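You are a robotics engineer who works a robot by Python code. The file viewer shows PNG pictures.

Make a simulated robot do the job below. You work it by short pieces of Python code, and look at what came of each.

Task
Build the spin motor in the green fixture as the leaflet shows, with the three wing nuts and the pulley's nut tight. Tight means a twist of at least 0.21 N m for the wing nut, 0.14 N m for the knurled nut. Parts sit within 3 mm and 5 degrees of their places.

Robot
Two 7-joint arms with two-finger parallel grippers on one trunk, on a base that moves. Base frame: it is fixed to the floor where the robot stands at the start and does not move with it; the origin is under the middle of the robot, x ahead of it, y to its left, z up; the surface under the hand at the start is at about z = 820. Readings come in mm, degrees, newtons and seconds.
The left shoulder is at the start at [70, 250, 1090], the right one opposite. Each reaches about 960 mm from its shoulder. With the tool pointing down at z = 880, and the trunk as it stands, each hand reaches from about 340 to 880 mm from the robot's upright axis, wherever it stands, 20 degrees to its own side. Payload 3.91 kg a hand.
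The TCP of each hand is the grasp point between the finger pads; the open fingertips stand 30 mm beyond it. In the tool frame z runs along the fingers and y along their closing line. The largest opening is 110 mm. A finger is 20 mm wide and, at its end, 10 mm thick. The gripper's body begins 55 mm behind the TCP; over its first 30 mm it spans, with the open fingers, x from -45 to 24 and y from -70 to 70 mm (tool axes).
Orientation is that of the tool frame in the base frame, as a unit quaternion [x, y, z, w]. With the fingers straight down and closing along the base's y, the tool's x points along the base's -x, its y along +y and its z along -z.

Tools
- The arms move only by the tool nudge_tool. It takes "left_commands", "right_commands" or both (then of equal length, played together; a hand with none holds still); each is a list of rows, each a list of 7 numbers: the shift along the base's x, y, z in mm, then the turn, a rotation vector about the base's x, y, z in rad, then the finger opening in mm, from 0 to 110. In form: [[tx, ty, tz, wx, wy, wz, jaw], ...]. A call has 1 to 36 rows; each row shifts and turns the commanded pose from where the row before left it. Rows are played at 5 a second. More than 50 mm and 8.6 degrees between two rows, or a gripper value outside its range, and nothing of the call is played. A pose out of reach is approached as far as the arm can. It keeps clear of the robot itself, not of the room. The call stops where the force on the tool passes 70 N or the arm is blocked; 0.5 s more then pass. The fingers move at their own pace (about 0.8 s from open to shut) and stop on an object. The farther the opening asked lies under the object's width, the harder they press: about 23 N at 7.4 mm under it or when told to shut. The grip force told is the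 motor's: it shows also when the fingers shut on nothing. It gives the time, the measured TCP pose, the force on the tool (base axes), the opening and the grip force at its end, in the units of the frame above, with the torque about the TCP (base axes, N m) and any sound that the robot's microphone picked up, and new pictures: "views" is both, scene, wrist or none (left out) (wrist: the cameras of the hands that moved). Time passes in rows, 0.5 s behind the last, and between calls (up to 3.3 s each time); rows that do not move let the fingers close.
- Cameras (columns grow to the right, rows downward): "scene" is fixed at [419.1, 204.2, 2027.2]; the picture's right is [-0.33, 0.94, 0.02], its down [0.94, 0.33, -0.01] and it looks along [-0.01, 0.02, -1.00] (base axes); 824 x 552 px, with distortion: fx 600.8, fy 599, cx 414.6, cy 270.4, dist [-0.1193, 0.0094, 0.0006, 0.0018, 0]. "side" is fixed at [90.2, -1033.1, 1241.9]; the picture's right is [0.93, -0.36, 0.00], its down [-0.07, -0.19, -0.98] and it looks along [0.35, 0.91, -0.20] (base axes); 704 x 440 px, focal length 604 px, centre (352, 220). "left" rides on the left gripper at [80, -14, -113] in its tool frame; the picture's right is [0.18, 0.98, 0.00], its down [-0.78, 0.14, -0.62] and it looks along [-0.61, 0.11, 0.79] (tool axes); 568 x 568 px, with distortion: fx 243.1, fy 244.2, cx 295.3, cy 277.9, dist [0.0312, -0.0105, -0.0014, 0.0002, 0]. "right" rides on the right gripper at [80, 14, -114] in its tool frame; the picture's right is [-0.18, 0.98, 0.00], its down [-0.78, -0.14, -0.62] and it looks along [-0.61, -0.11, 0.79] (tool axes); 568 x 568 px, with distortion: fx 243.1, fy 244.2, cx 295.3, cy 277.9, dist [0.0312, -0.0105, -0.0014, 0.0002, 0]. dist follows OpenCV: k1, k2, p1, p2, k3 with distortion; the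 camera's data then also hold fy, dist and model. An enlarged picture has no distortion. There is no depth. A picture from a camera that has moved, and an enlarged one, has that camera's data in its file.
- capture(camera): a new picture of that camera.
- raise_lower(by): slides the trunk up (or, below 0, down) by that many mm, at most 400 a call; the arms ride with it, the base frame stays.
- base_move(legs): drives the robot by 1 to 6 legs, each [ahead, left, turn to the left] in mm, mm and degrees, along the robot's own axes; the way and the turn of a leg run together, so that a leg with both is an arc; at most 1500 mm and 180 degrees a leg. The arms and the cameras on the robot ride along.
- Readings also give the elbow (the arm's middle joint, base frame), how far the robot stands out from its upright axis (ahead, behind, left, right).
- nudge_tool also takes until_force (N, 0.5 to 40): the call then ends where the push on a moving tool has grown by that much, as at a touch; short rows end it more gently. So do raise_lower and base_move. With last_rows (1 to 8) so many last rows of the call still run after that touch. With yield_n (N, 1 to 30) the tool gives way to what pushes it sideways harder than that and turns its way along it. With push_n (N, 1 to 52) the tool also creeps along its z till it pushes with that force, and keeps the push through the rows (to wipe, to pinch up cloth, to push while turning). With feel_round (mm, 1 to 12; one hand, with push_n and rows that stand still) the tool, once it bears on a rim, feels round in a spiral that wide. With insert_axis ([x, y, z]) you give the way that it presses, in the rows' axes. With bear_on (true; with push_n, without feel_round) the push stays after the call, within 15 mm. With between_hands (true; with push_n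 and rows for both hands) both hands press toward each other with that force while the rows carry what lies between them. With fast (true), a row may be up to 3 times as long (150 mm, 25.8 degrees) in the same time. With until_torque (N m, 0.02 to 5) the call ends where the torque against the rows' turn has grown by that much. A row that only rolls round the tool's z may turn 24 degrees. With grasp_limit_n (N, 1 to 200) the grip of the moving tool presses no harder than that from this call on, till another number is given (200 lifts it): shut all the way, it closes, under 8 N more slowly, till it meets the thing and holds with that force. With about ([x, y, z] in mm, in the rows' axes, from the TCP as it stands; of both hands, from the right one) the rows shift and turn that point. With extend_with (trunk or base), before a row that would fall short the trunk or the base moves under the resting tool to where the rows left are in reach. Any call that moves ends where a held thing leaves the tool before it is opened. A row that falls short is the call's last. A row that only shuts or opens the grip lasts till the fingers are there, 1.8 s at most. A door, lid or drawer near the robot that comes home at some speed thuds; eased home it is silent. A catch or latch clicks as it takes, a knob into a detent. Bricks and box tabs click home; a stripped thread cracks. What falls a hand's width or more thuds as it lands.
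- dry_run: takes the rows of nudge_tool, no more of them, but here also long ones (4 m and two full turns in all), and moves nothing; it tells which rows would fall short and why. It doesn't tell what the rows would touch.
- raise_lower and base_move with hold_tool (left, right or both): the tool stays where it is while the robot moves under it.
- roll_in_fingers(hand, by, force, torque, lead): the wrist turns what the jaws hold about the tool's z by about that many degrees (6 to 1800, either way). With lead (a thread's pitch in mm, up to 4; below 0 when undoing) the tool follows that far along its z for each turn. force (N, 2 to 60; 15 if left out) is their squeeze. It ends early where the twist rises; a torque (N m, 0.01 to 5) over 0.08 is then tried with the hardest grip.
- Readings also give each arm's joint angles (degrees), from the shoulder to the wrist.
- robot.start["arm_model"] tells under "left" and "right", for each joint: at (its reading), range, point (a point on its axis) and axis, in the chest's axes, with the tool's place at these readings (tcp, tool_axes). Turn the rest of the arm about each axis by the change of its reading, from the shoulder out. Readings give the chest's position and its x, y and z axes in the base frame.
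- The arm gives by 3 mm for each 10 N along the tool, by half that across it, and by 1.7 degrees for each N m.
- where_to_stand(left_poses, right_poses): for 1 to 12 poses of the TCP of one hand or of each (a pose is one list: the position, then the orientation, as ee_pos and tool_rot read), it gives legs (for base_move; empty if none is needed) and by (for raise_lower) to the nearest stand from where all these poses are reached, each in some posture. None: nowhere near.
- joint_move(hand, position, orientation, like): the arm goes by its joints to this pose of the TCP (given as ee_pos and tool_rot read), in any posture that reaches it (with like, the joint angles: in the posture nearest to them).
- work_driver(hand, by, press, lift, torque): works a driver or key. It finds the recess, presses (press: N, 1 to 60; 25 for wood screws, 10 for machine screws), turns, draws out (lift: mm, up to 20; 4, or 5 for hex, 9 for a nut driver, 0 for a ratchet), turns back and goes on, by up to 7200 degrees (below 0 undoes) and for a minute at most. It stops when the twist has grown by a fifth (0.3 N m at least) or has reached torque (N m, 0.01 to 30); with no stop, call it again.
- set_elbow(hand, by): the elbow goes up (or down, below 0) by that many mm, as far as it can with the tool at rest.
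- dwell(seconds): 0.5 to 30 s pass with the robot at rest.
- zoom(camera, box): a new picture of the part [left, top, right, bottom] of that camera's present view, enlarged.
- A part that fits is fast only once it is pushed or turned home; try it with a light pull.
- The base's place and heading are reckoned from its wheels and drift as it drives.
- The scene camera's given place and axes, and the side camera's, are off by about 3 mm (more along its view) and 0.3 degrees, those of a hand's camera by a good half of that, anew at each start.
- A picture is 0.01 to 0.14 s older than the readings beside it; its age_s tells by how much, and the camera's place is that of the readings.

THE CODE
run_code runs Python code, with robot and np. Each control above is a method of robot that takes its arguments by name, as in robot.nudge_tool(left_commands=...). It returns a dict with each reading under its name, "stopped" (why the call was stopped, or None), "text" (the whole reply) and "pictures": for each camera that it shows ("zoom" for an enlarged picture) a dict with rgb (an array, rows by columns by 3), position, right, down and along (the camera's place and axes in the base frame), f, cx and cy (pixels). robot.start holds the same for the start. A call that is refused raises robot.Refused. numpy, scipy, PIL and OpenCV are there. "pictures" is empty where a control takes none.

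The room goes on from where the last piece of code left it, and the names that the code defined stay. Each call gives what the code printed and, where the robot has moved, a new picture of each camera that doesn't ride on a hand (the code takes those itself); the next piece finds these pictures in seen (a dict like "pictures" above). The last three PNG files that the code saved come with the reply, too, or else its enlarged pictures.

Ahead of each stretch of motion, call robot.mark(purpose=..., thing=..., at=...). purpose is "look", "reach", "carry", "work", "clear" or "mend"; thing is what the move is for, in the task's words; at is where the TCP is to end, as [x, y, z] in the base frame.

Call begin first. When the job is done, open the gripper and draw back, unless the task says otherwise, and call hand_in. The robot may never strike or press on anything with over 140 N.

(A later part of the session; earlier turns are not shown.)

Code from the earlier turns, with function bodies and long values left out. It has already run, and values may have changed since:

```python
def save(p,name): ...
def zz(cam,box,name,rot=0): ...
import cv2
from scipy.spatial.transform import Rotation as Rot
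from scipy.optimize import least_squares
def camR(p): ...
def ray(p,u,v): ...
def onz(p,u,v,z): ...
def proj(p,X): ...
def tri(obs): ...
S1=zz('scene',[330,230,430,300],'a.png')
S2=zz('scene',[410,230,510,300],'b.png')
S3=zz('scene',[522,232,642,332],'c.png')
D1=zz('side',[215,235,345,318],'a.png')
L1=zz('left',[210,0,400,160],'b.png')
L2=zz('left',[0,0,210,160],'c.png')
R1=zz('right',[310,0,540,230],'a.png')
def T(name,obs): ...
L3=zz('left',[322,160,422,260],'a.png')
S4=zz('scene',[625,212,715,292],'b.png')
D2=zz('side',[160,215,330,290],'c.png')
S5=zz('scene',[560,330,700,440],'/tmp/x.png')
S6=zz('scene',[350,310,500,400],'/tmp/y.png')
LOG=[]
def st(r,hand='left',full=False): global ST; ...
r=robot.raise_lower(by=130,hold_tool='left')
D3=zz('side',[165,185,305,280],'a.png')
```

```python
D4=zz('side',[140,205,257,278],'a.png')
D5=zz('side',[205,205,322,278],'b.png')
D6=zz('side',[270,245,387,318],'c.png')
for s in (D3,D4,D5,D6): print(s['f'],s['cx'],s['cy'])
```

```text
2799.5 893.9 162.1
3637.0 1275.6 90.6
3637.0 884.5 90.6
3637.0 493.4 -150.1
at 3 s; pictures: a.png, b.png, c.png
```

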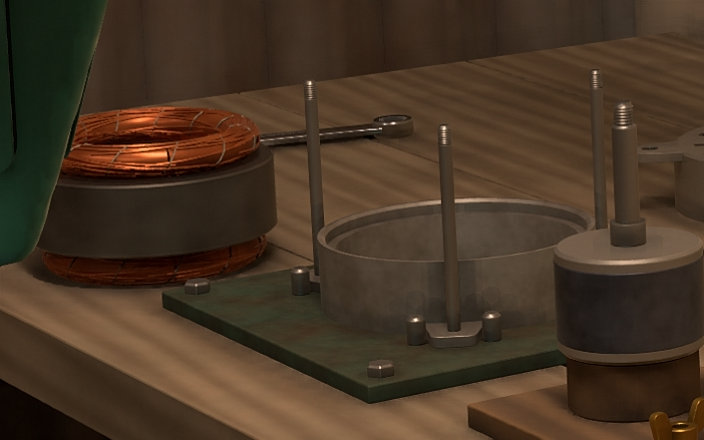

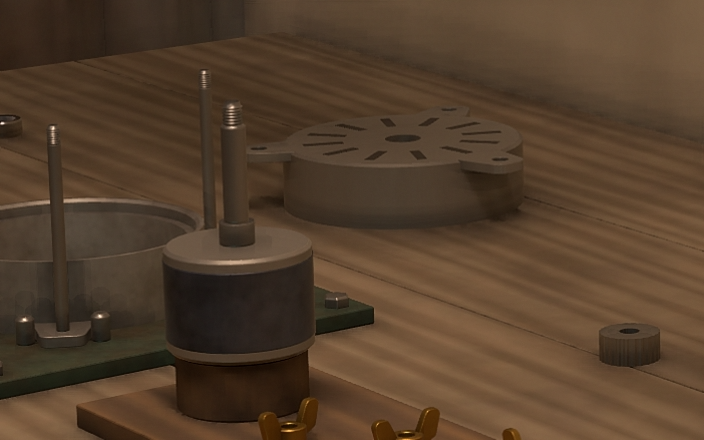

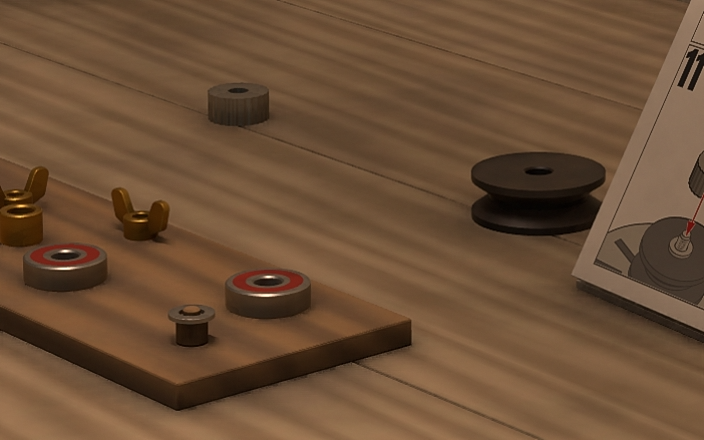

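```python
for p in (S1,S2,S3,S4,S5,S6): p['cam']='scene'
for p in (D1,D2,D3,D4,D5,D6): p['cam']='side'
for p in (L1,L2,L3): p['cam']='left'; p['grp']='L0'
R1['cam']='right'; R1['grp']='R0'
OBS=[]
def add(name,*obs):
    for p,u,v in obs: OBS.append((name,p,u,v))
add('bearA',(S1,505.5,237.5),(D1,356.5,277),(L2,74,243),(R1,313.5,41),(D6,65,256))
add('bearB',(S1,227,384),(D1,535,300),(L2,14,360),(R1,178.5,234),(D6,268,281))
add('washer',(S1,172.5,217.5),(D1,467.5,328),(R1,123.5,154.5),(D6,191.5,312))
add('spacer',(S1,694,286),(D1,317.5,238),(L2,175,256.5))
add('wn1',(S1,599,430),(D1,424,244),(L2,189,353),(R1,384.5,136.5))
add('wn2',(S2,182,350),(D1,314,224),(L2,255,286))
add('wn3',(S2,334,242),(D1,209,217))
add('tip',(S2,635,294),(L2,274.5,184),(D4,622.5,103))
add('c1',(S1,60,111),(D1,455,393),(R1,37,131),(D6,177,385))
add('c2',(S1,61,499),(D1,661,336),(R1,113,337),(D6,411,320))
add('c3',(S2,734,108),(D1,22,198),(L2,468,48),(D5,77,403))
add('c4',(S2,736,493),(L2,552,321))
add('seat',(S3,387.5,277.5),(L1,303.5,201.5))
add('s1',(S3,282,177),(L1,112,72),(D4,445,125))
add('s2',(S3,636,177),(D4,309.5,81))
add('s3',(S3,461,489),(L1,334,420),(D4,596.5,70.5))
add('b3',(S3,151,501),(L1,153,451),(D5,336,296))
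add('b4',(S3,618,498),(L1,498,388))
add('b1',(S3,147.5,57.5),(D4,381,364))
add('b2',(S3,615,56),(D4,197,282))
add('cov',(S5,371,333),(L3,309,323),(D5,403,138))
add('e1',(S5,204,356),(L3,85,385),(D5,500,158.5))
add('e2',(S5,478,466),(L3,436,461),(D5,449,109))
add('e3',(L3,417,94),(D5,260,148))
add('pul',(S6,152,299),(R1,324,475),(D6,538.5,170.5))
add('kn',(S6,665,280),(D5,629.5,330),(D6,238.5,90))
CAL={c:np.zeros(6) for c in ('scene','side','left','right')}
GRP={}
def cor(p,cal=None,grp=None):
    cal=CAL if cal is None else cal; grp=GRP if grp is None else grp
    d=cal[p['cam']]; R=camR(p); pos=np.array(p['position'],float)+R.T@d[:3]
    R=(R.T@Rot.from_rotvec(np.radians(d[3:])).as_matrix()).T
    if p.get('grp') in grp:
        g=grp[p['grp']]; pos=pos+g[:3]; R=R@Rot.from_rotvec(np.radians(g[3:])).as_matrix().T
    q={k:v for k,v in p.items()}; q.update(position=pos,right=R[0],down=R[1],along=R[2]); return q
PRI={'scene':[2,2,4,.25,.25,.25],'side':[2,2,4,.25,.25,.25],'left':[1.2,1.2,2,.15,.15,.15],'right':[1.2,1.2,2,.15,.15,.15]}
PTS={}
EXTRA=[]
def bundle(verbose=True,gs=(0.15,0.03)):
    global CAL,GRP,PTS
    names=sorted({o[0] for o in OBS}); cams=list(CAL); groups=sorted({o[1]['grp'] for o in OBS if 'grp' in o[1]})
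    X0=[PTS[n] if n in PTS else tri([(cor(p),u,v) for m,p,u,v in OBS if m==n])[0] for n in names]
    x0=np.concatenate([np.concatenate([CAL[c] for c in cams]),np.zeros(6*len(groups)),np.ravel(X0)])
    pics={}
    for i,o in enumerate(OBS): pics.setdefault(id(o[1]),[]).append(i)
    def un(x):
        cal={c:x[6*i:6*i+6] for i,c in enumerate(cams)}; k=6*len(cams)
        grp={g:x[k+6*i:k+6*i+6] for i,g in enumerate(groups)}; k+=6*len(groups)
        return cal,grp,{n:x[k+3*i:k+3*i+3] for i,n in enumerate(names)}
    def f(x):
        cal,grp,pts=un(x); res=np.zeros((len(OBS),2))
        for ii in pics.values():
            q=cor(OBS[ii[0]][1],cal,grp)
            res[ii]=np.atleast_2d(proj(q,[pts[OBS[i][0]] for i in ii]))-np.array([OBS[i][2:4] for i in ii])
        out=[res.ravel()/0.8]+[cal[c]/np.array(PRI[c]) for c in cams]+[grp[g]/np.array([gs[0]]*3+[gs[1]]*3) for g in groups]
        out+=[np.atleast_1d(e(pts,cal)) for e in EXTRA]
        return np.concatenate(out)
    s=least_squares(f,x0,loss='soft_l1',f_scale=2.0)
    CAL,GRP,PTS=un(s.x); res=f(s.x)[:2*len(OBS)].reshape(-1,2)*0.8
    C=np.linalg.inv(s.jac.T@s.jac); sd=un(np.sqrt(np.diag(C)))
    print('rms px',np.sqrt((res**2).mean()))
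    for c in cams: print(c,CAL[c],'sd',sd[0][c])
    for g in groups: print(g,GRP[g])
    for o,e in zip(OBS,res):
        if np.abs(e).max()>2: print('  big',o[0],o[1]['cam'],o[1].get('grp'),e)
    if verbose:
        for n in names: print(n,PTS[n],sd[2][n])
EXTRA.append(lambda P,c:np.array([P['c1'][2]-P['c3'][2],P['c2'][2]-P['c1'][2],P['b1'][2]-P['b2'][2],P['b1'][2]-P['b3'][2],P['s1'][2]-P['s2'][2],P['s1'][2]-P['s3'][2],P['bearA'][2]-P['bearB'][2],P['wn1'][2]-P['wn2'][2],P['wn1'][2]-P['wn3'][2],P['b4'][2]-P['b3'][2],P['c4'][2]-P['c3'][2]])/0.2)
bundle()
```

```text
rms px 0.4580219396951404
scene [-0.37  0.28 -3.62  0.06  0.49  0.28] sd [1.67 1.59 2.1  0.09 0.09 0.07]
side [ 0.28 -0.4   3.07  0.07 -0.06  0.08] sd [1.62 1.59 3.13 0.06 0.07 0.07]
left [ 0.29 -1.64  0.55  0.05 -0.02  0.01] sd [1.08 1.16 1.33 0.1  0.08 0.07]
right [-0.12  0.98 -0.18 -0.06 -0.05  0.06] sd [1.02 1.07 1.34 0.13 0.12 0.12]
L0 [-0.02  0.   -0.02 -0.    0.   -0.  ]
R0 [ 0.01 -0.    0.01 -0.   -0.   -0.  ]
b1 [265.81 442.86 831.15] [1.34 1.15 1.64]
b2 [207.31 609.17 831.1 ] [1.47 1.4  1.65]
b3 [421.94 497.82 831.18] [1.36 1.19 1.64]
b4 [363.76 663.98 831.19] [1.47 1.47 1.66]
bearA [395.01 183.54 838.04] [1.19 1.03 1.52]
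bearB [453.39 128.93 838.15] [1.19 1.06 1.53]
c1 [401.78  65.06 828.38] [1.17 1.1  1.53]
c2 [495.2   97.86 828.37] [1.21 1.1  1.53]
c3 [291.19 380.53 828.44] [1.29 1.06 1.54]
c4 [384.87 413.3  828.46] [1.3  1.09 1.55]
cov [505.59 715.13 850.72] [1.56 1.59 1.82]
e1 [538.25 651.03 851.38] [1.53 1.44 1.77]
e2 [544.6  776.08 850.84] [1.64 1.74 1.86]
e3 [433.79 719.17 850.79] [1.51 1.61 1.8 ]
kn [525.28 396.95 831.12] [1.35 1.13 1.66]
pul [591.87 221.29 837.34] [1.33 1.08 1.61]
s1 [301.38 482.76 920.37] [1.29 1.1  1.52]
s2 [260.23 599.65 920.34] [1.4  1.32 1.53]
s3 [382.9  576.96 920.34] [1.35 1.25 1.53]
seat [314.2  553.49 835.96] [1.4  1.28 2.46]
spacer [391.08 232.87 840.67] [1.21 1.01 1.55]
tip [352.49 354.66 951.23] [1.19 0.98 1.42]
washer [417.93 102.23 839.73] [1.17 1.07 1.51]
wn1 [433.6  221.97 836.51] [1.21 1.03 1.54]
wn2 [396.99 265.79 836.55] [1.23 1.02 1.55]
wn3 [358.05 293.48 836.48] [1.24 1.02 1.55]
at 3 s; pictures: none, as the robot has not moved
```

```python
from scipy.interpolate import CubicSpline, PchipInterpolator
def Rdown(yaw): return Rot.from_euler('z',yaw,degrees=True)*Rot.from_quat([0,1,0,0])
def cur(hand='left'): return np.array(ST[hand+'_ee_pos'],float),Rot.from_quat(ST[hand+'_tool_rot'])
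JAW={'left':110.,'right':110.}
def plan(wps,Rt=None,jaw=None,hand='left',vmax=40,wmax=7.5,jaw_span=(0,0.7),rot_span=(0,1),nmin=3,p0=None,R0=None,corner=30):
    a,b=cur(hand); p0=a if p0 is None else np.array(p0,float); R0=b if R0 is None else R0
    P=[p0]+[np.array(w,float) for w in wps]
    dense=[P[0]]
    for i in range(1,len(P)):
        if i<len(P)-1:
            d1=P[i]-P[i-1]; d2=P[i+1]-P[i]; l1=np.linalg.norm(d1); l2=np.linalg.norm(d2)
            c=min(corner,l1*.45,l2*.45); A=P[i]-d1/l1*c; B=P[i]+d2/l2*c
            for t in np.linspace(0,1,12): dense.append((1-t)**2*A+2*t*(1-t)*P[i]+t*t*B)
        else: dense.append(P[i])
    dense=np.array(dense); s=np.r_[0,np.cumsum(np.linalg.norm(np.diff(dense,axis=0),axis=1)+1e-9)]; L=s[-1]
    rv=np.zeros(3) if Rt is None else (Rt*R0.inv()).as_rotvec()
    ang=np.degrees(np.linalg.norm(rv))
    for n in range(nmin,37):
        k=np.arange(n)+.5; ramp=min(3.,n/2); w=np.minimum(1,np.minimum(k,n-k)/ramp); u=np.r_[0,np.cumsum(w)]/w.sum()
        ur=np.clip((u-rot_span[0])/(rot_span[1]-rot_span[0]),0,1)
        if (np.diff(u)*L).max()<=vmax and (np.diff(ur)*ang).max()<=wmax: break
    Q=np.stack([np.interp(u*L,s,dense[:,j]) for j in range(3)],1)
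    j0=JAW[hand]; j1=j0 if jaw is None else jaw
    rows=[]
    for i in range(n):
        uj=np.clip((u[i+1]-jaw_span[0])/(jaw_span[1]-jaw_span[0]),0,1)
        rows.append([*(Q[i+1]-Q[i]),*(rv*(ur[i+1]-ur[i])),j0+(j1-j0)*uj])
    return [[float(x) for x in r] for r in rows]
def run(rows,hand='left',full=False,**kw):
    r=robot.nudge_tool(**{hand+'_commands':rows},**kw); JAW[hand]=rows[-1][6]; st(r,hand,full)
    for line in r['text'].split('\n'):
        if not full and not line.startswith(('time_s','left_','right_','trunk','robot x','stands','chest')): print('  |',line)
    return r
def go(wps,yaw=None,jaw=None,hand='left',Rt=None,kw={},**k):
    if yaw is not None: Rt=Rdown(yaw)
    return run(plan(wps,Rt,jaw,hand,**k),hand,**kw)
GN=[0]
def tag(p,cam):
    p['cam']=cam
    if cam in('left','right'):
        p['tp']=np.array(ST[cam+'_ee_pos']); p['tR']=Rot.from_quat(ST[cam+'_tool_rot']); p['grp']=cam[0].upper()+'%.1f'%ST['time_s']; p['gap']=ST[cam+'_finger_gap']
    return p
def cap(cam,name=None):
    p=tag(robot.capture(camera=cam)['pictures'][cam],cam)
    if name: save(p,name)
    return p
def zm(cam,box,name=None):
    p=tag(robot.zoom(camera=cam,box=[int(round(b)) for b in box])['pictures']['zoom'],cam)
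    if name: save(p,name)
    return p
def zat(cam,X,half,name=None,base=None):
    b=base or cap(cam); u,v=proj(cor(b),X); H,W=b['rgb'].shape[:2]; hx=half*W/H
    u=np.clip(u,hx,W-hx); v=np.clip(v,half,H-half)
    return zm(cam,[u-hx,v-half,u+hx,v+half],name)
YAW=19.4
rows=plan([[400,260,1060],[395,183.5,960],[395,183.5,905]],Rdown(YAW),44,corner=80)
print(len(rows)); print(robot.dry_run(left_commands=rows)['text'])
```

```text
16
every row is in reach
at 3 s; pictures: scene, side
```

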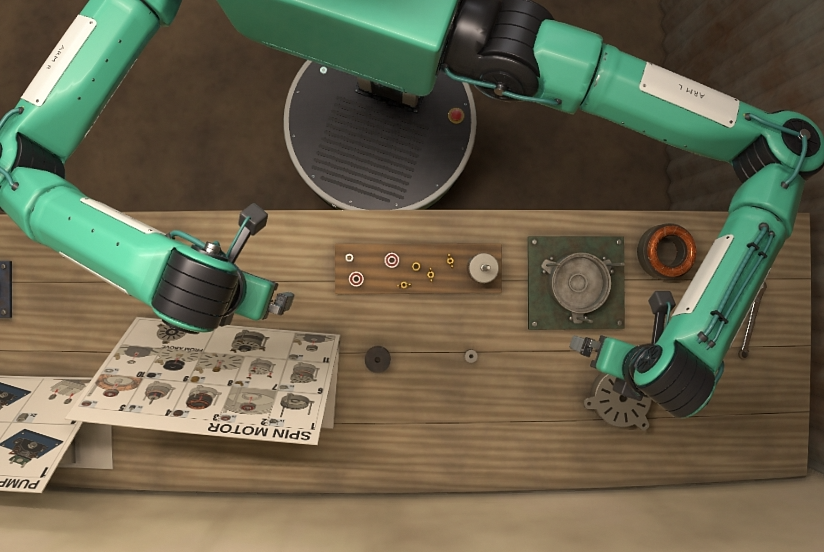

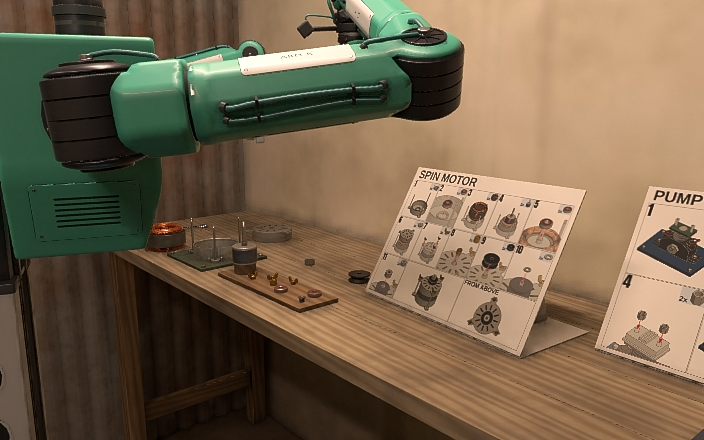

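```python
robot.mark(purpose='reach',thing='first bearing',at=[395,183.5,864])
r=run(rows,full=True)
B1=cap('left','a.png')
L4=zm('left',[215,140,375,300],'b.png')
D7=zat('side',[395,183.5,865],37,'c.png')
```

```text
t 6.5 stop None pos [395.4 184.1 906.7] yaw 19.23 zax [-0.0007, 0.0039, -1.0] F [-0.2 -0.1 -0.6] M [0.   0.03 0.01] gap 44.0 grip 0.1
time_s: 6.5
left_ee_pos: [395.4, 184.1, 906.7]
left_tool_rot: [-0.167, 0.986, 0.002, 0.0]
left_ft_force: [-0.2, -0.1, -0.6]
left_moment: [0.0, 0.03, 0.01]
left_finger_gap: 44.0
left_grip_force: 0.1
left_joint angles: [-66.5, 147.0, 38.0, 131.5, 79.1, -48.8, 112.7]
left_elbow: [388.3, 454.0, 1345.0]
right_ee_pos: [501.5, 11.3, 1232.4]
right_tool_rot: [0.001, 1.0, 0.0, 0.0]
right_ft_force: [-0.7, 0.2, -0.1]
right_moment: [-0.02, -0.01, 0.04]
right_finger_gap: 110.0
right_grip_force: 0.0
right_joint angles: [95.8, 13.3, -66.4, 97.1, -80.6, 113.9, -93.0]
right_elbow: [461.1, -326.6, 1267.8]
left joints allow a turn about the tool's z of: [280.0, -60.0]
trunk travel left (down, up): [-655.0, 285.0]
robot x, y, heading: [-0.7, 2.5, 0.0]
stands out: [547.0, 290.0, 541.0, 396.0]
chest position: [1.5, 0.8, 1221.2]
chest axes: [[1.0, 0.0, -0.0019], [0.0, 1.0, -0.0004], [0.0019, 0.0004, 1.0]]
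at 7 s; pictures: scene, side, a.png, b.png, c.png
```

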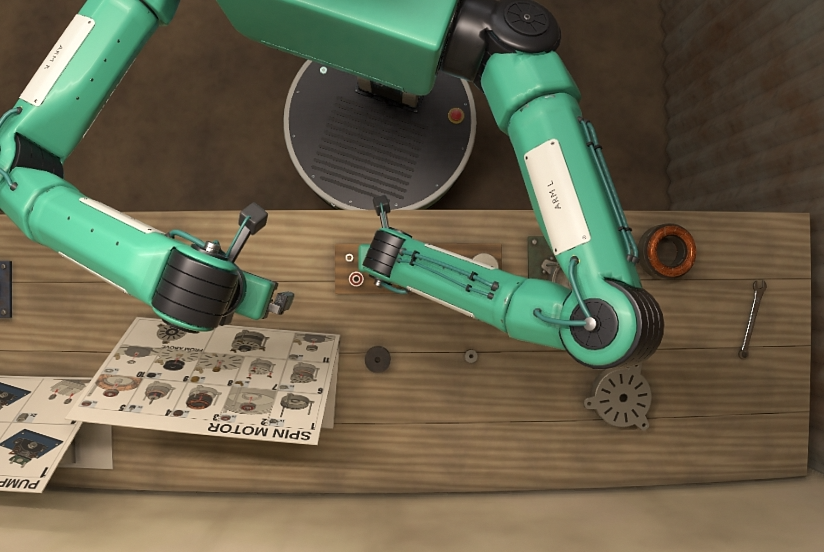

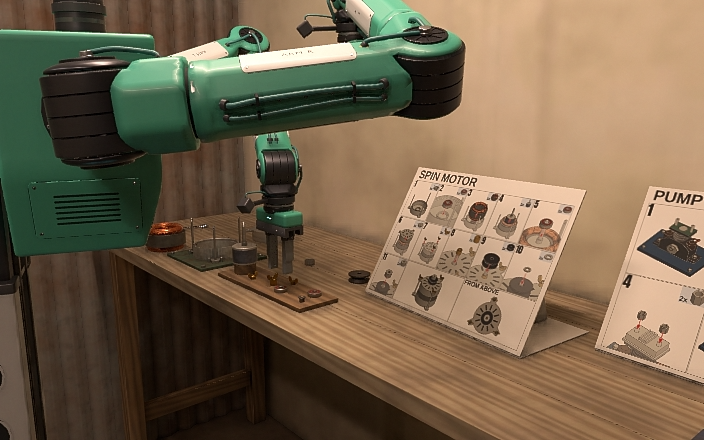

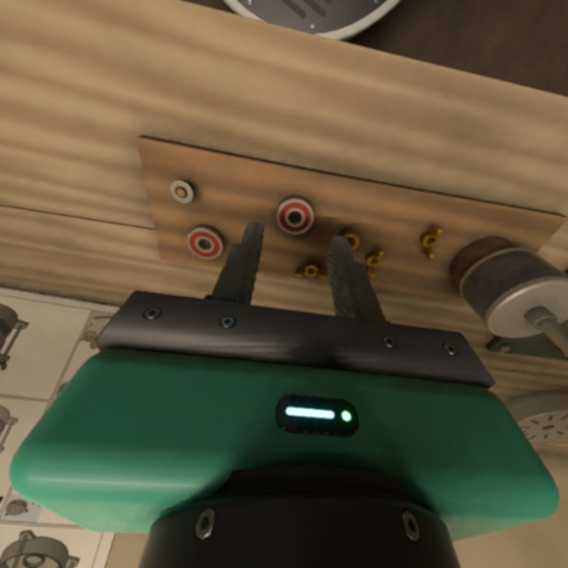

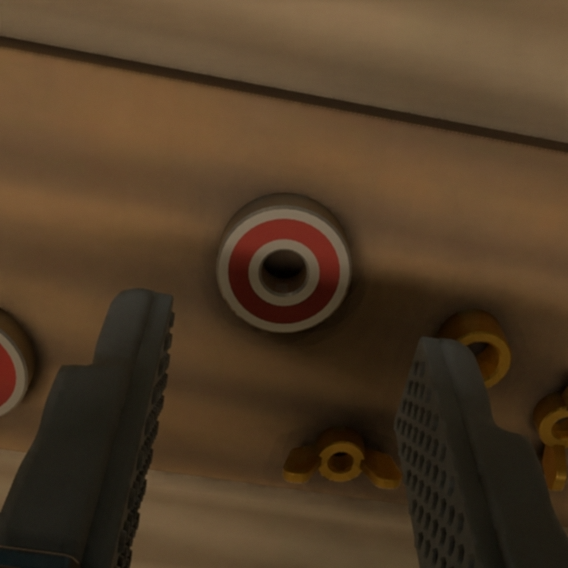

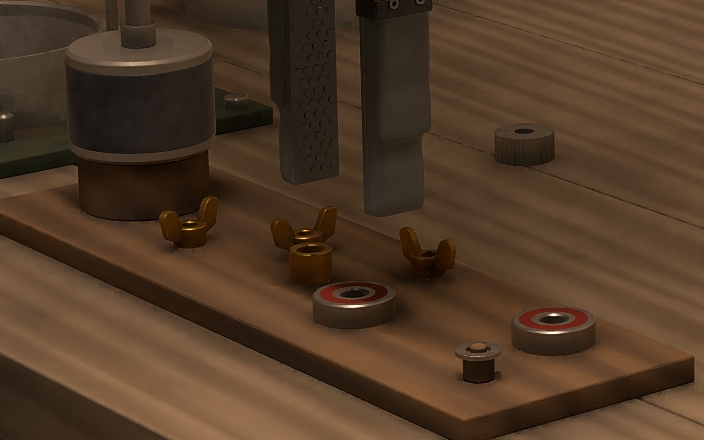

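```python
from scipy.ndimage import map_coordinates, gaussian_filter
def circ(C,r,n=72,a0=0,a1=360,N=None):
    a=np.radians(np.linspace(a0,a1,n,endpoint=(a1-a0<360)))
    return np.array(C,float)+r*np.stack([np.cos(a),np.sin(a),0*a],1)
def edges(p,C,r,w=1.2,sign=0,arcs=((0,360),),ch=None,n=90,sg=1.0):
    q=cor(p); im=p['rgb'].astype(float); g=im.mean(2) if ch is None else im@np.array(ch,float); g=gaussian_filter(g,sg)
    pts=[];S=[]
    for a0,a1 in arcs:
        m=max(4,int(n*(a1-a0)/360))
        for a in np.radians(np.linspace(a0,a1,m,endpoint=False)):
            rr=np.linspace(r-w,r+w,61); X=np.array(C,float)+rr[:,None]*np.array([np.cos(a),np.sin(a),0]); uv=proj(q,X)
            if uv.min()<1 or uv[:,0].max()>g.shape[1]-2 or uv[:,1].max()>g.shape[0]-2: continue
            v=map_coordinates(g,[uv[:,1],uv[:,0]],order=3,prefilter=False); d=np.gradient(v); d=np.abs(d) if sign==0 else sign*d
            i=np.argmax(d)
            if 1<i<59: pts.append(uv[i]); S.append(d[i])
    pts=np.array(pts);S=np.array(S); return pts[S>0.25*np.median(S)]
def fitc(p,C,r,w=1.2,fixr=False,it=2,pr=True,**k):
    C=np.array(C,float); q=cor(p)
    for _ in range(it):
        E=edges(p,C,r,w,**k); W=np.array([onz(q,u,v,C[2])[:2] for u,v in E])
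        s=least_squares(lambda x:np.linalg.norm(W-x[:2],axis=1)-(r if fixr else x[2]),[C[0],C[1],r],loss='cauchy',f_scale=0.12)
        C[:2]=s.x[:2]; r=r if fixr else s.x[2]; w=max(0.6,w*0.6)
    uv=proj(q,C)
    if pr: print('fit',C,'r %.2f'%r,'mad %.2f'%np.median(np.abs(s.fun)),'n',len(E),'uv',uv)
    return C,r,uv
def draw(p,curves,name,dots=(),gain=1.0):
    im=np.clip(p['rgb'].astype(float)*gain,0,255).astype(np.uint8).copy(); q=cor(p)
    for c in curves:
        for u,v in np.atleast_2d(proj(q,c)):
            if abs(u)<5000 and abs(v)<5000: cv2.circle(im,(int(round(u*16)),int(round(v*16))),10,(0,255,255),-1,cv2.LINE_AA,4)
    for u,v in dots: cv2.circle(im,(int(round(u*16)),int(round(v*16))),12,(255,0,255),-1,cv2.LINE_AA,4)
    save(im,name)
def seg(a,b,n=12): return np.linspace(a,b,n)
def fingers(tp,tR,gap):
    out=[]
    for s in (1,-1):
        y0=s*gap/2;y1=s*(gap/2+10)
        for a,b in [((10,y0,30),(-10,y0,30)),((10,y0,30),(10,y1,30)),((10,y0,30),(10,y0,-10)),((-10,y0,30),(-10,y0,-10))]:
            out.append(tp+tR.apply(seg(np.array(a,float),np.array(b,float))))
    return out
def hand_pose(hand='left'): return cur(hand)
L5=zm('left',[130,125,260,275]); L6=zm('left',[395,170,568,350])
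for p in (L4,S1,L2,R1):
    fitc(p,PTS['bearA'],12.2,w=1.3,ch=[-1,1,1],sign=1); fitc(p,PTS['bearA'],7.7,w=1.3,ch=[-1,1,1],sign=-1)
draw(L4,[circ(PTS['bearA'],14.4)]+fingers(L4['tp'],L4['tR'],44),'a.png',gain=1.6)
draw(D7,[circ(PTS['bearA'],14.4)]+fingers(L4['tp'],L4['tR'],44),'b.png',gain=1.6)
save(np.hstack([L5['rgb'],L6['rgb']]),'c.png')
```

```text
fit [395.98 182.83 838.04] r 12.33 mad 0.00 n 90 uv [283.55 272.84]
fit [396.03 182.84 838.04] r 7.90 mad 0.00 n 90 uv [283.49 273.04]
fit [394.98 183.28 838.04] r 12.34 mad 0.00 n 90 uv [504.83 236.81]
fit [394.98 183.29 838.04] r 7.80 mad 0.00 n 90 uv [504.85 236.81]
fit [395.12 183.4  838.04] r 12.16 mad 0.05 n 90 uv [ 73.53 244.29]
fit [395.12 183.39 838.04] r 7.95 mad 0.05 n 90 uv [ 73.53 244.3 ]
fit [394.93 183.67 838.04] r 12.28 mad 0.02 n 76 uv [313.37  40.09]
fit [394.92 183.67 838.04] r 7.86 mad 0.02 n 90 uv [313.36  40.04]
at 7 s; pictures: a.png, b.png, c.png
```

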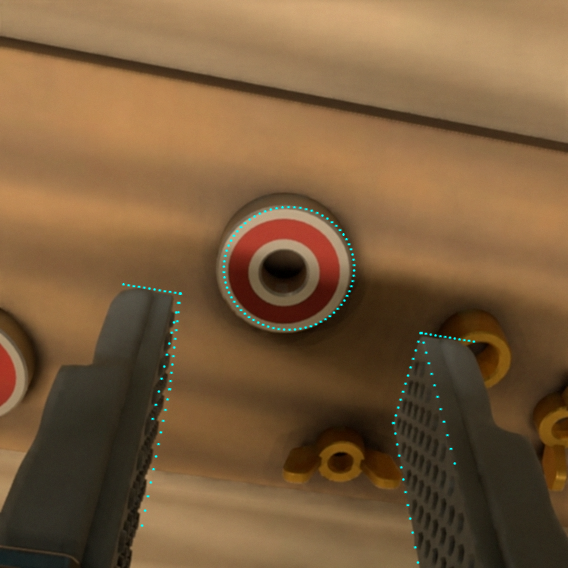

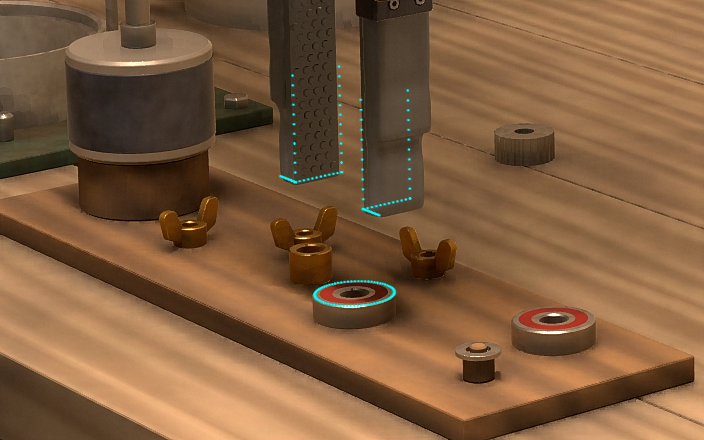

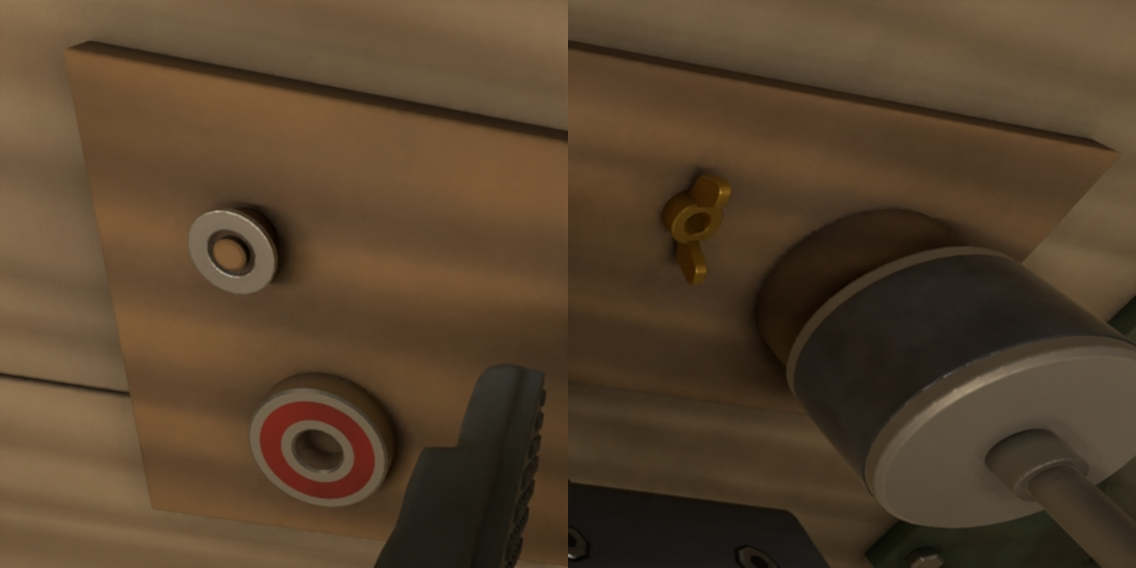

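```python
def setobs(name,p,uv):
    global OBS
    OBS=[o for o in OBS if not(o[0]==name and o[1] is p)]; OBS.append((name,p,float(uv[0]),float(uv[1])))
for p in (L4,S1,L2,R1): setobs('bearA',p,fitc(p,PTS['bearA'],12.3,w=1.6,ch=[-1,1,1],sign=1)[2])
for p in (L5,S1,R1): setobs('bearB',p,fitc(p,PTS['bearB'],12.3,w=2,ch=[-1,1,1],sign=1)[2])
for p in (L5,S1,R1): setobs('washer',p,fitc(p,PTS['washer'],7.8,w=2,sign=-1)[2])
add('c1',(L5,66,50));add('c2',(L5,152,508));add('c3',(L6,1120-568,152));add('wn3',(L6,697-568,223));add('wn1',(L4,341,461))
bundle()
print(fitc(L4,PTS['bearA'],14.4,w=1,sign=-1))
draw(L4,[circ(PTS['bearA'],14.4)]+fingers(L4['tp'],L4['tR'],44),'a.png',gain=1.6)
L7=zm('left',[240,200,370,330]);draw(L7,fingers(L4['tp'],L4['tR'],44),'b.png',gain=2.2)
```

```text
fit [395.98 182.82 838.04] r 12.33 mad 0.00 n 90 uv [283.54 272.83]
fit [394.98 183.29 838.04] r 12.34 mad 0.00 n 90 uv [504.84 236.82]
fit [395.12 183.4  838.04] r 12.16 mad 0.03 n 90 uv [ 73.54 244.29]
fit [394.93 183.67 838.04] r 12.28 mad 0.00 n 74 uv [313.37  40.09]
fit [454.68 128.04 838.15] r 12.33 mad 0.00 n 90 uv [317.27 451.38]
fit [453.55 128.79 838.15] r 12.34 mad 0.00 n 90 uv [226.36 384.3 ]
fit [453.57 129.04 838.15] r 12.26 mad 0.01 n 90 uv [178.62 234.93]
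fit [418.85 101.34 839.73] r 7.90 mad 0.04 n 90 uv [231.37 252.76]
fit [417.97 102.09 839.73] r 7.75 mad 0.04 n 90 uv [172.35 217.28]
fit [417.96 102.21 839.73] r 7.85 mad 0.04 n 90 uv [122.92 154.48]
rms px 0.45289502688641886
scene [ 0.61  1.04 -3.55  0.06  0.43  0.23] sd [1.57 1.55 1.56 0.08 0.07 0.06]
side [ 1.95 -1.12  3.36  0.05 -0.1   0.04] sd [1.49 1.51 2.02 0.06 0.06 0.07]
left [ 0.76 -1.47  1.36  0.07 -0.05 -0.05] sd [0.88 1.06 1.19 0.09 0.06 0.06]
right [-0.    1.17  0.5  -0.12 -0.03  0.07] sd [0.94 1.07 1.31 0.14 0.11 0.12]
L0 [ 0.02 -0.05  0.05 -0.02 -0.01 -0.  ]
L6.5 [-0.05  0.04 -0.07  0.01  0.02  0.  ]
R0 [ 0.01 -0.    0.01 -0.   -0.   -0.  ]
b1 [266.52 442.68 830.93] [1.28 0.96 1.31]
b2 [207.89 608.85 830.87] [1.41 1.06 1.32]
b3 [422.57 497.78 830.98] [1.21 0.89 1.32]
b4 [364.28 663.78 830.98] [1.35 0.99 1.33]
bearA [395.89 183.32 838.14] [1.06 0.84 1.22]
bearB [454.43 128.81 838.25] [1.02 0.83 1.22]
c1 [402.79  65.1  828.39] [1.03 0.86 1.21]
c2 [496.24  97.81 828.5 ] [1.   0.83 1.22]
c3 [291.89 380.33 828.34] [1.21 0.91 1.22]
c4 [385.58 413.23 828.35] [1.19 0.87 1.23]
cov [505.98 715.01 850.49] [1.34 1.   1.52]
e1 [538.69 651.01 851.15] [1.27 0.93 1.46]
e2 [544.93 775.95 850.55] [1.37 1.06 1.55]
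e3 [434.21 718.97 850.54] [1.34 1.01 1.49]
kn [526.02 396.99 831.06] [1.12 0.87 1.34]
pul [592.76 221.38 837.38] [1.02 0.83 1.32]
s1 [302.03 482.76 920.12] [1.21 0.9  1.28]
s2 [260.77 599.49 920.08] [1.33 1.   1.29]
s3 [383.45 576.96 920.09] [1.23 0.91 1.29]
seat [314.79 553.41 835.43] [1.32 0.98 2.24]
spacer [391.93 232.83 840.65] [1.09 0.85 1.26]
tip [353.21 354.71 951.07] [1.1  0.85 1.23]
washer [418.86 102.12 839.77] [1.02 0.84 1.22]
wn1 [434.49 221.99 836.57] [1.06 0.83 1.23]
wn2 [397.82 265.74 836.59] [1.1  0.85 1.24]
wn3 [358.99 293.45 836.57] [1.13 0.87 1.23]
fit [395.99 183.32 838.14] r 14.48 mad 0.02 n 90 uv [283.51 273.19]
(array([395.99, 183.32, 838.14]), np.float64(14.478297382582046), array([283.51, 273.19]))
at 7 s; pictures: a.png, b.png
```

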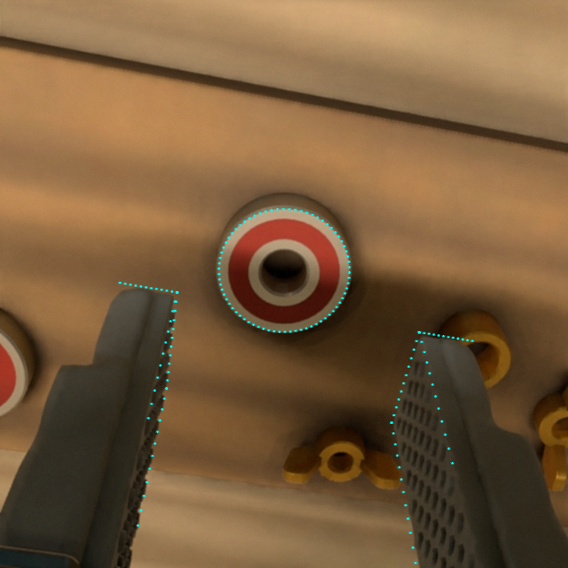

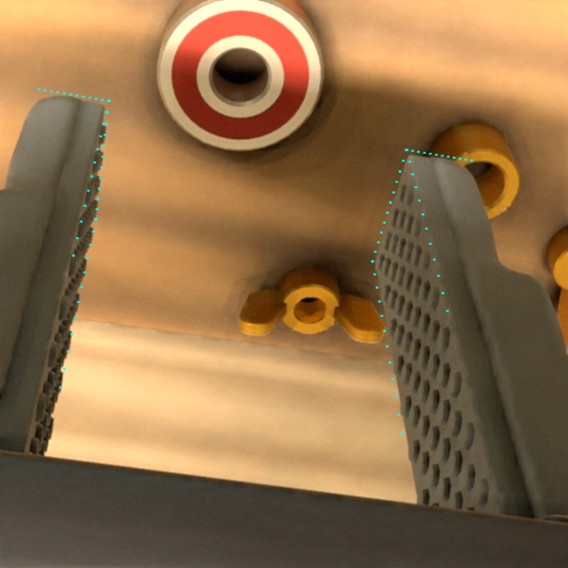

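```python
rows=plan([[396.0,183.3,864.0]],Rdown(YAW),38,vmax=15)
print(len(rows),robot.dry_run(left_commands=rows)['text'])
r=run(rows,full=True)
D8=zat('side',[395,183.5,850],37); p,Rr=cur()
draw(D8,[circ(PTS['bearA'],14.4)]+fingers(p,Rr,38),'a.png',gain=1.6)
L8=zm('left',[230,180,360,310]); fitc(L8,PTS['bearA'],12.3,w=1.6,ch=[-1,1,1],sign=1)
draw(L8,fingers(p,Rr,38),'b.png',gain=1.6)
```

```text
6 left hand would fall short: row 2, 3, 4, 5 (row 2: joint 1, 2 at its end (1 is at the shoulder); short by 8.0 mm and 0.0 degrees; another posture of the arm reaches the last pose; with extend_with the robot looks for a place from which the rows are in reach)
t 8.1 stop None pos [395.1 185.  903.8] yaw 19.23 zax [-0.0026, 0.0036, -1.0] F [ 0.4  0.6 -0.3] M [-0.04  0.03  0.01] gap 42.4 grip 0.0
time_s: 8.1
left_ee_pos: [395.1, 185.0, 903.8]
left_tool_rot: [-0.167, 0.986, 0.002, -0.001]
left_ft_force: [0.4, 0.6, -0.3]
left_moment: [-0.04, 0.03, 0.01]
left_finger_gap: 42.4
left_grip_force: 0.0
left_joint angles: [-66.7, 146.9, 37.8, 131.5, 78.9, -48.6, 112.7]
left_elbow: [390.5, 458.9, 1341.2]
left hand out of reach, approached as far as the arm can: row 2 (row 2: joint 1, 2 at its end (1 is at the shoulder); short by 9.0 mm and 0.0 degrees)
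right_ee_pos: [501.5, 11.2, 1232.5]
right_tool_rot: [0.001, 1.0, 0.0, 0.0]
right_ft_force: [0.1, -0.5, -0.5]
right_moment: [0.0, 0.0, 0.01]
right_finger_gap: 110.0
right_grip_force: 0.1
right_joint angles: [95.8, 13.3, -66.4, 97.1, -80.6, 113.9, -93.0]
right_elbow: [460.8, -322.5, 1268.7]
left joints allow a turn about the tool's z of: [280.0, -60.0]
trunk travel left (down, up): [-655.0, 285.0]
robot x, y, heading: [-0.7, 2.5, 0.0]
stands out: [547.0, 290.0, 542.0, 396.0]
chest position: [1.5, 0.7, 1221.2]
chest axes: [[1.0, 0.0, -0.002], [0.0, 1.0, -0.0004], [0.002, 0.0004, 1.0]]
fit [396.53 182.21 838.14] r 12.23 mad 0.00 n 90 uv [277.91 166.76]
at 8 s; pictures: scene, side, a.png, b.png
```

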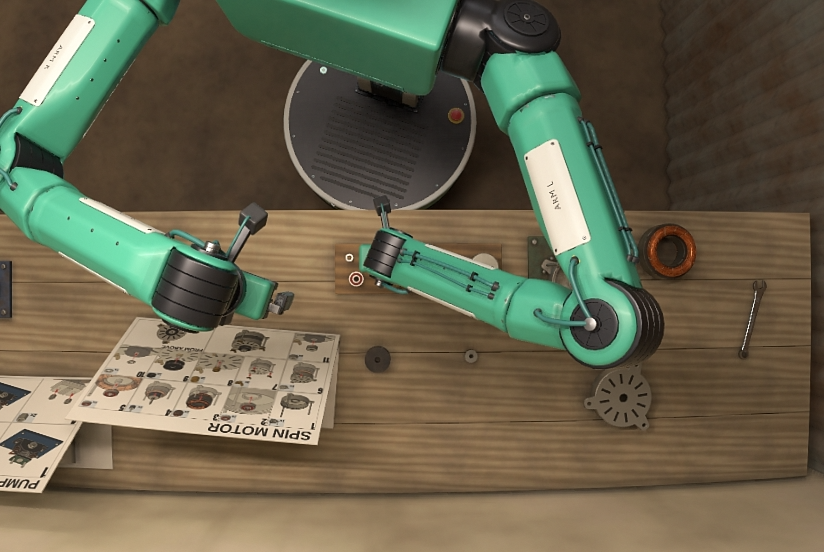

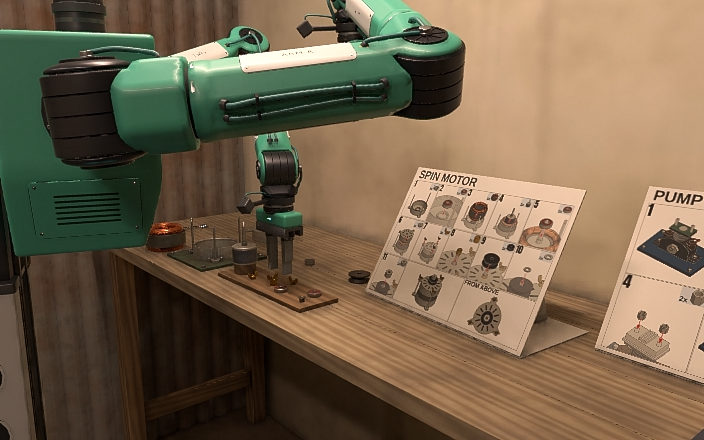

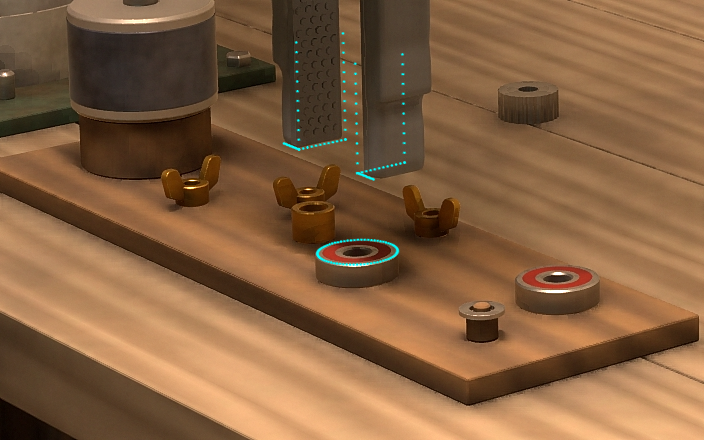

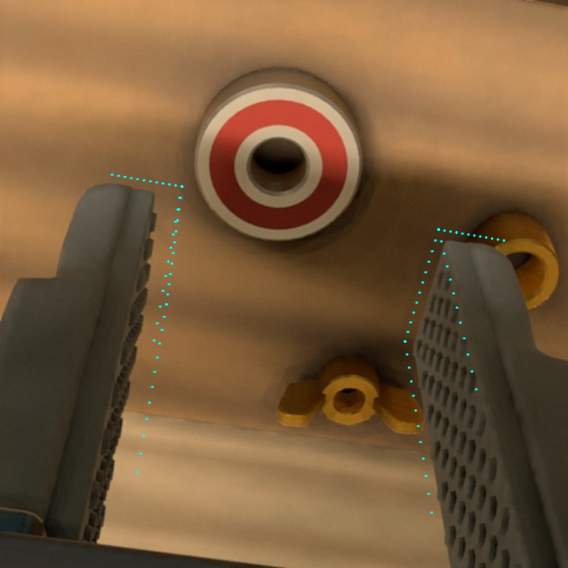

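```python
AM=robot.start['arm_model']
def fk(q,hand='left',chest=None):
    m=AM[hand]; R=np.eye(3); t=np.zeros(3); pts=[]
    for i in range(7):
        ax=np.array(m['axis'][i]); pt=np.array(m['point'][i]); pts.append(R@pt+t)
        Ri=Rot.from_rotvec(ax/np.linalg.norm(ax)*np.radians(q[i]-m['at'][i])).as_matrix()
        t=R@(pt-Ri@pt)+t; R=R@Ri
    c=np.array(ST['chest position']) if chest is None else np.array(chest)
    TA=np.array(m['tool_axes']).T
    return R@np.array(m['tcp'])+t+c, R@TA, np.array(pts)+c
print(fk(ST['left_joint angles'])[:2])
def ik(P,Rt,q0,hand='left',chest=None,marg=3):
    rg=np.array(AM[hand]['range']); lo=rg[:,0]+marg; hi=rg[:,1]-marg; q0=np.clip(q0,lo+.1,hi-.1)
    def f(q):
        p,R,_=fk(q,hand,chest); return np.r_[p-P,200*Rot.from_matrix(R@Rt.as_matrix().T).as_rotvec(),0.01*(q-q0)]
    s=least_squares(f,q0,bounds=(lo,hi)); return s.x,np.linalg.norm(s.fun[:6])
TG=dict(bearA=(396,183,862),bearB=(454,129,862),washer=(419,102,865),pul=(593,221,855),wn1=(434,222,862),rotor=(353,355,940),seat=(315,553,862),stator=(200,705,895),cover=(524,745,855))
for zc in (1221,1170,1130,1090):
    print('chest',zc)
    for n,P in TG.items():
        a,e=ik(np.array(P,float),Rdown(YAW),np.array([-45,135,30,120,80,-55,100.]),chest=[1.5,.7,zc])
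        b,e2=ik(np.array(P,float),Rdown(YAW),np.array([115,35,-100,120,80,-55,100.]),chest=[1.5,.7,zc])
        print('  ',n,np.round(a),'%.1f'%e,'|',np.round(b),'%.1f'%e2)
def toolpose(p):
    # tool pose implied by the picture's own camera data
    Rc=camR(p); return np.array(p['position'])-Rc.T@CT[p['cam']][0], Rot.from_matrix(Rc.T@CT[p['cam']][1])
CT={}
for c,p in (('left',P0_left),('right',P0_right)):
    tp=np.array(robot.start[c+'_ee_pos']); tR=Rot.from_quat(robot.start[c+'_tool_rot']).as_matrix(); Rc=camR(p)
    CT[c]=(Rc@(np.array(p['position'])-tp),Rc@tR); print(tR.T@(np.array(p['position'])-tp))
for p in (L4,L8,cap('left')): print(toolpose(p)[0],toolpose(p)[1].as_quat().round(4).tolist(),p['tp'])
```

```text
(array([393.34, 184.08, 903.13]), array([[-0.94, -0.33,  0.  ],
       [-0.33,  0.94,  0.  ],
       [-0.  ,  0.  , -1.  ]]))
chest 1221
   bearA [-63. 144.  28. 132.  75. -37. 110.] 44.6 | [  94.   43. -126.  128.   70.  -63.  109.] 0.0
   bearB [-63. 144.  34. 126.  85. -35. 101.] 82.9 | [  93.   33. -122.  117.   78.  -62.  106.] 0.0
   washer [-63. 144.  36. 131.  81. -35. 108.] 94.1 | [  93.   29. -122.  121.   75.  -63.  114.] 0.0
   pul [-63. 144.  29. 107. 102. -33.  74.] 75.5 | [  91.   38. -118.   94.   88.  -63.   76.] 0.0
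   wn1 [-63. 144.  26. 126.  81. -36. 101.] 26.1 | [  95.   47. -126.  123.   74.  -61.   98.] 0.0
   rotor [-37. 117.   8. 138.  81. -53.  81.] 0.0 | [ 101.   82. -121.  138.   76.  -76.   76.] 0.0
   seat [-26. 121. -34. 119.  93. -24.  44.] 0.0 | [  87.  103. -116.  119.   76.  -64.   38.] 0.0
   stator [ 13. 120. -75. 107. 120. -30.  -6.] 0.0 | [  85.  122. -109.  107.   86.  -67.    5.] 0.0
   cover [-63. 123.   0.  65. 147. -43. -11.] 18.7 | [  82.   72. -110.   57.  104.  -65.    2.] 0.0
chest 1170
   bearA [-63. 144.  36. 133.  82. -46. 109.] 14.1 | [ 100.   44. -124.  132.   77.  -65.  108.] 0.0
   bearB [-63. 144.  41. 126.  89. -43. 101.] 54.0 | [  99.   34. -120.  120.   84.  -65.  105.] 0.0
   washer [-63. 144.  43. 131.  87. -43. 107.] 66.0 | [  99.   30. -119.  124.   82.  -65.  113.] 0.0
   pul [-63. 144.  35. 105. 105. -42.  73.] 45.6 | [  95.   40. -116.   97.   91.  -67.   76.] 0.0
   wn1 [-63. 142.  34. 126.  86. -47.  99.] 0.0 | [ 101.   50. -124.  126.   80.  -65.   96.] 0.0
   rotor [-25. 115.   7. 140.  90. -60.  76.] 0.0 | [ 106.   84. -115.  140.   84.  -83.   75.] 0.0
   seat [-13. 124. -39. 122. 100. -30.  37.] 0.0 | [  90.  107. -110.  122.   79.  -73.   37.] 0.0
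   stator [ 20. 125. -76. 109. 120. -37.  -7.] 0.0 | [  88.  125. -102.  109.   86.  -77.    4.] 0.0
   cover [-63. 115.  18.  61. 128. -58.  -3.] 0.0 | [  90.   75. -112.   61.  101.  -71.    4.] 0.0
chest 1130
   bearA [-61. 144.  41. 134.  88. -52. 107.] 0.0 | [ 105.   45. -121.  134.   83.  -68.  106.] 0.0
   bearB [-63. 144.  47. 126.  94. -51. 100.] 34.9 | [ 103.   35. -118.  122.   88.  -67.  104.] 0.0
   washer [-63. 144.  49. 131.  91. -50. 106.] 47.4 | [ 103.   31. -117.  126.   87.  -67.  112.] 0.0
   pul [-63. 144.  40. 104. 107. -50.  72.] 25.7 | [  99.   41. -115.   99.   94.  -70.   75.] 0.0
   wn1 [-57. 141.  36. 128.  92. -50.  95.] 0.0 | [ 105.   51. -122.  128.   85.  -69.   95.] 0.0
   rotor [-27. 102.  23. 140.  93. -79.  74.] 0.0 | [ 109.   85. -110.  140.   91.  -88.   74.] 0.0
   seat [ -4. 126. -42. 124. 105. -35.  32.] 0.0 | [  93.  109. -105.  124.   82.  -80.   35.] 0.0
   stator [ 24. 129. -75. 110. 121. -43.  -8.] 0.0 | [ 91. 126. -97. 110.  87. -84.   4.] 0.0
   cover [-63. 108.  34.  63. 112. -68.   2.] 0.0 | [  95.   76. -112.   63.   99.  -76.    5.] 0.0
chest 1090
   bearA [-53. 144.  41. 135.  96. -53. 103.] 0.0 | [ 109.   47. -118.  135.   89.  -71.  104.] 0.0
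   bearB [-63. 144.  53. 125.  98. -58.  99.] 18.9 | [ 106.   36. -115.  123.   93.  -70.  102.] 0.0
   washer [-63. 144.  56. 130.  96. -57. 106.] 31.9 | [ 107.   32. -115.  127.   93.  -69.  110.] 0.0
   pul [-63. 144.  45. 102. 108. -58.  72.] 9.0 | [ 102.   42. -113.  100.   96.  -74.   75.] 0.0
   wn1 [-52. 139.  38. 129.  98. -54.  92.] 0.0 | [ 109.   52. -119.  129.   90.  -72.   93.] 0.0
   rotor [-26. 100.  31. 140.  99. -86.  73.] 0.0 | [ 113.   84. -106.  140.   97.  -93.   74.] 0.0
   seat [  4. 128. -44. 125. 110. -41.  28.] 0.0 | [  96.  110. -101.  125.   85.  -87.   35.] 0.0
   stator [ 29. 133. -73. 110. 121. -49.  -8.] 0.0 | [ 94. 126. -92. 110.  88. -92.   3.] 0.0
   cover [-58. 107.  35.  64. 109. -73.   3.] 0.0 | [ 100.   77. -111.   64.   97.  -81.    5.] 0.0
[  78.95  -13.57 -112.82]
[  79.53   15.04 -113.7 ]
[396.43 182.24 906.97] [-0.1671, 0.9859, 0.0014, 0.0001] [395.4 184.1 906.7]
[396.98 182.39 904.43] [-0.1682, 0.9857, 0.001, -0.0007] [395.1 185.  903.8]
[396.98 182.39 904.43] [-0.1682, 0.9857, 0.001, -0.0007] [395.1 185.  903.8]
at 8 s; pictures: none, as the robot has not moved
```

```python
r=robot.capture(camera='left'); print(r['text']); print(r.keys())
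p=tag(r['pictures']['left'],'left'); print({k:v for k,v in p.items() if k!='rgb'})
for nm,pp in (('L4',L4),('L8',L8)):
    print(nm, pp['tR'].inv().apply(np.array(pp['position'])-pp['tp']), (pp['tR'].inv().as_matrix()@camR(pp).T).T.round(4).tolist())
print('P0',(CT['left'][1]).round(4).tolist())
print(ST['left_tool_rot'],ST['left_ee_pos'])
```

```text
taken
dict_keys(['stopped', 'text', 'taken', 'pictures'])
{'position': array([ 327.2,  143.2, 1017.3]), 'right': array([-0.49,  0.87,  0.  ]), 'down': array([0.69, 0.39, 0.62]), 'along': array([ 0.53,  0.31, -0.79]), 'f': 243.1, 'cx': 295.3, 'cy': 277.9, 'fy': 244.2, 'dist': array([ 0.03, -0.01, -0.  ,  0.  ,  0.  ]), 'model': 'radial', 'age_s': 0.03, 'cam': 'left', 'tp': array([395.1, 185. , 903.8]), 'tR': Rotation.from_matrix(array([[-0.94, -0.33, -0.  ],
                            [-0.33,  0.94,  0.  ],
                            [ 0.  ,  0.  , -1.  ]])), 'grp': 'L8.1', 'gap': 42.4}
L4 [  78.58  -15.55 -113.11] [[0.1762, 0.9843, 0.0005], [-0.7752, 0.1391, -0.6163], [-0.6067, 0.1082, 0.7875]]
L8 [  78.03  -16.62 -113.47] [[0.1785, 0.9839, 0.0013], [-0.7747, 0.1414, -0.6164], [-0.6066, 0.109, 0.7875]]
P0 [[0.176, 0.9844, -0.0006], [-0.7751, 0.1382, -0.6165], [-0.6068, 0.109, 0.7874]]
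[-0.167, 0.986, 0.002, -0.001] [395.1, 185.0, 903.8]
at 8 s; pictures: none, as the robot has not moved
```

```python
r=robot.dwell(seconds=0.5); st(r,full=True)
p=cap('left'); print(p['position'],p['tR'].inv().apply(np.array(p['position'])-p['tp']))
```

```text
t 8.6 stop None pos [395.1 185.  903.8] yaw 19.23 zax [-0.0026, 0.0036, -1.0] F [-0.2  0.5  0.1] M [0.03 0.   0.01] gap 42.4 grip 0.0
time_s: 8.6
left_ee_pos: [395.1, 185.0, 903.8]
left_tool_rot: [-0.167, 0.986, 0.002, -0.001]
left_ft_force: [-0.2, 0.5, 0.1]
left_mean force: [0.3, -0.06, -0.38]
left_moment: [0.03, 0.0, 0.01]
left_finger_gap: 42.4
left_grip_force: 0.0
left_joint angles: [-66.7, 146.9, 37.8, 131.5, 78.9, -48.6, 112.7]
left_elbow: [390.5, 458.9, 1341.2]
right_ee_pos: [501.5, 11.2, 1232.5]
right_tool_rot: [0.001, 1.0, 0.0, 0.0]
right_ft_force: [0.1, -0.7, 0.5]
right_mean force: [-0.48, 0.44, -0.22]
right_moment: [-0.03, -0.02, -0.01]
right_finger_gap: 110.0
right_grip_force: 0.0
right_joint angles: [95.8, 13.3, -66.4, 97.1, -80.6, 113.9, -93.0]
right_elbow: [460.8, -322.5, 1268.7]
trunk travel left (down, up): [-655.0, 285.0]
robot x, y, heading: [-0.7, 2.5, 0.0]
stands out: [547.0, 290.0, 542.0, 396.0]
chest position: [1.5, 0.7, 1221.2]
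chest axes: [[1.0, 0.0, -0.002], [0.0, 1.0, -0.0004], [0.002, 0.0004, 1.0]]
[ 327.2  143.2 1017.3] [  78.03  -16.62 -113.47]
at 9 s; pictures: scene, side
```

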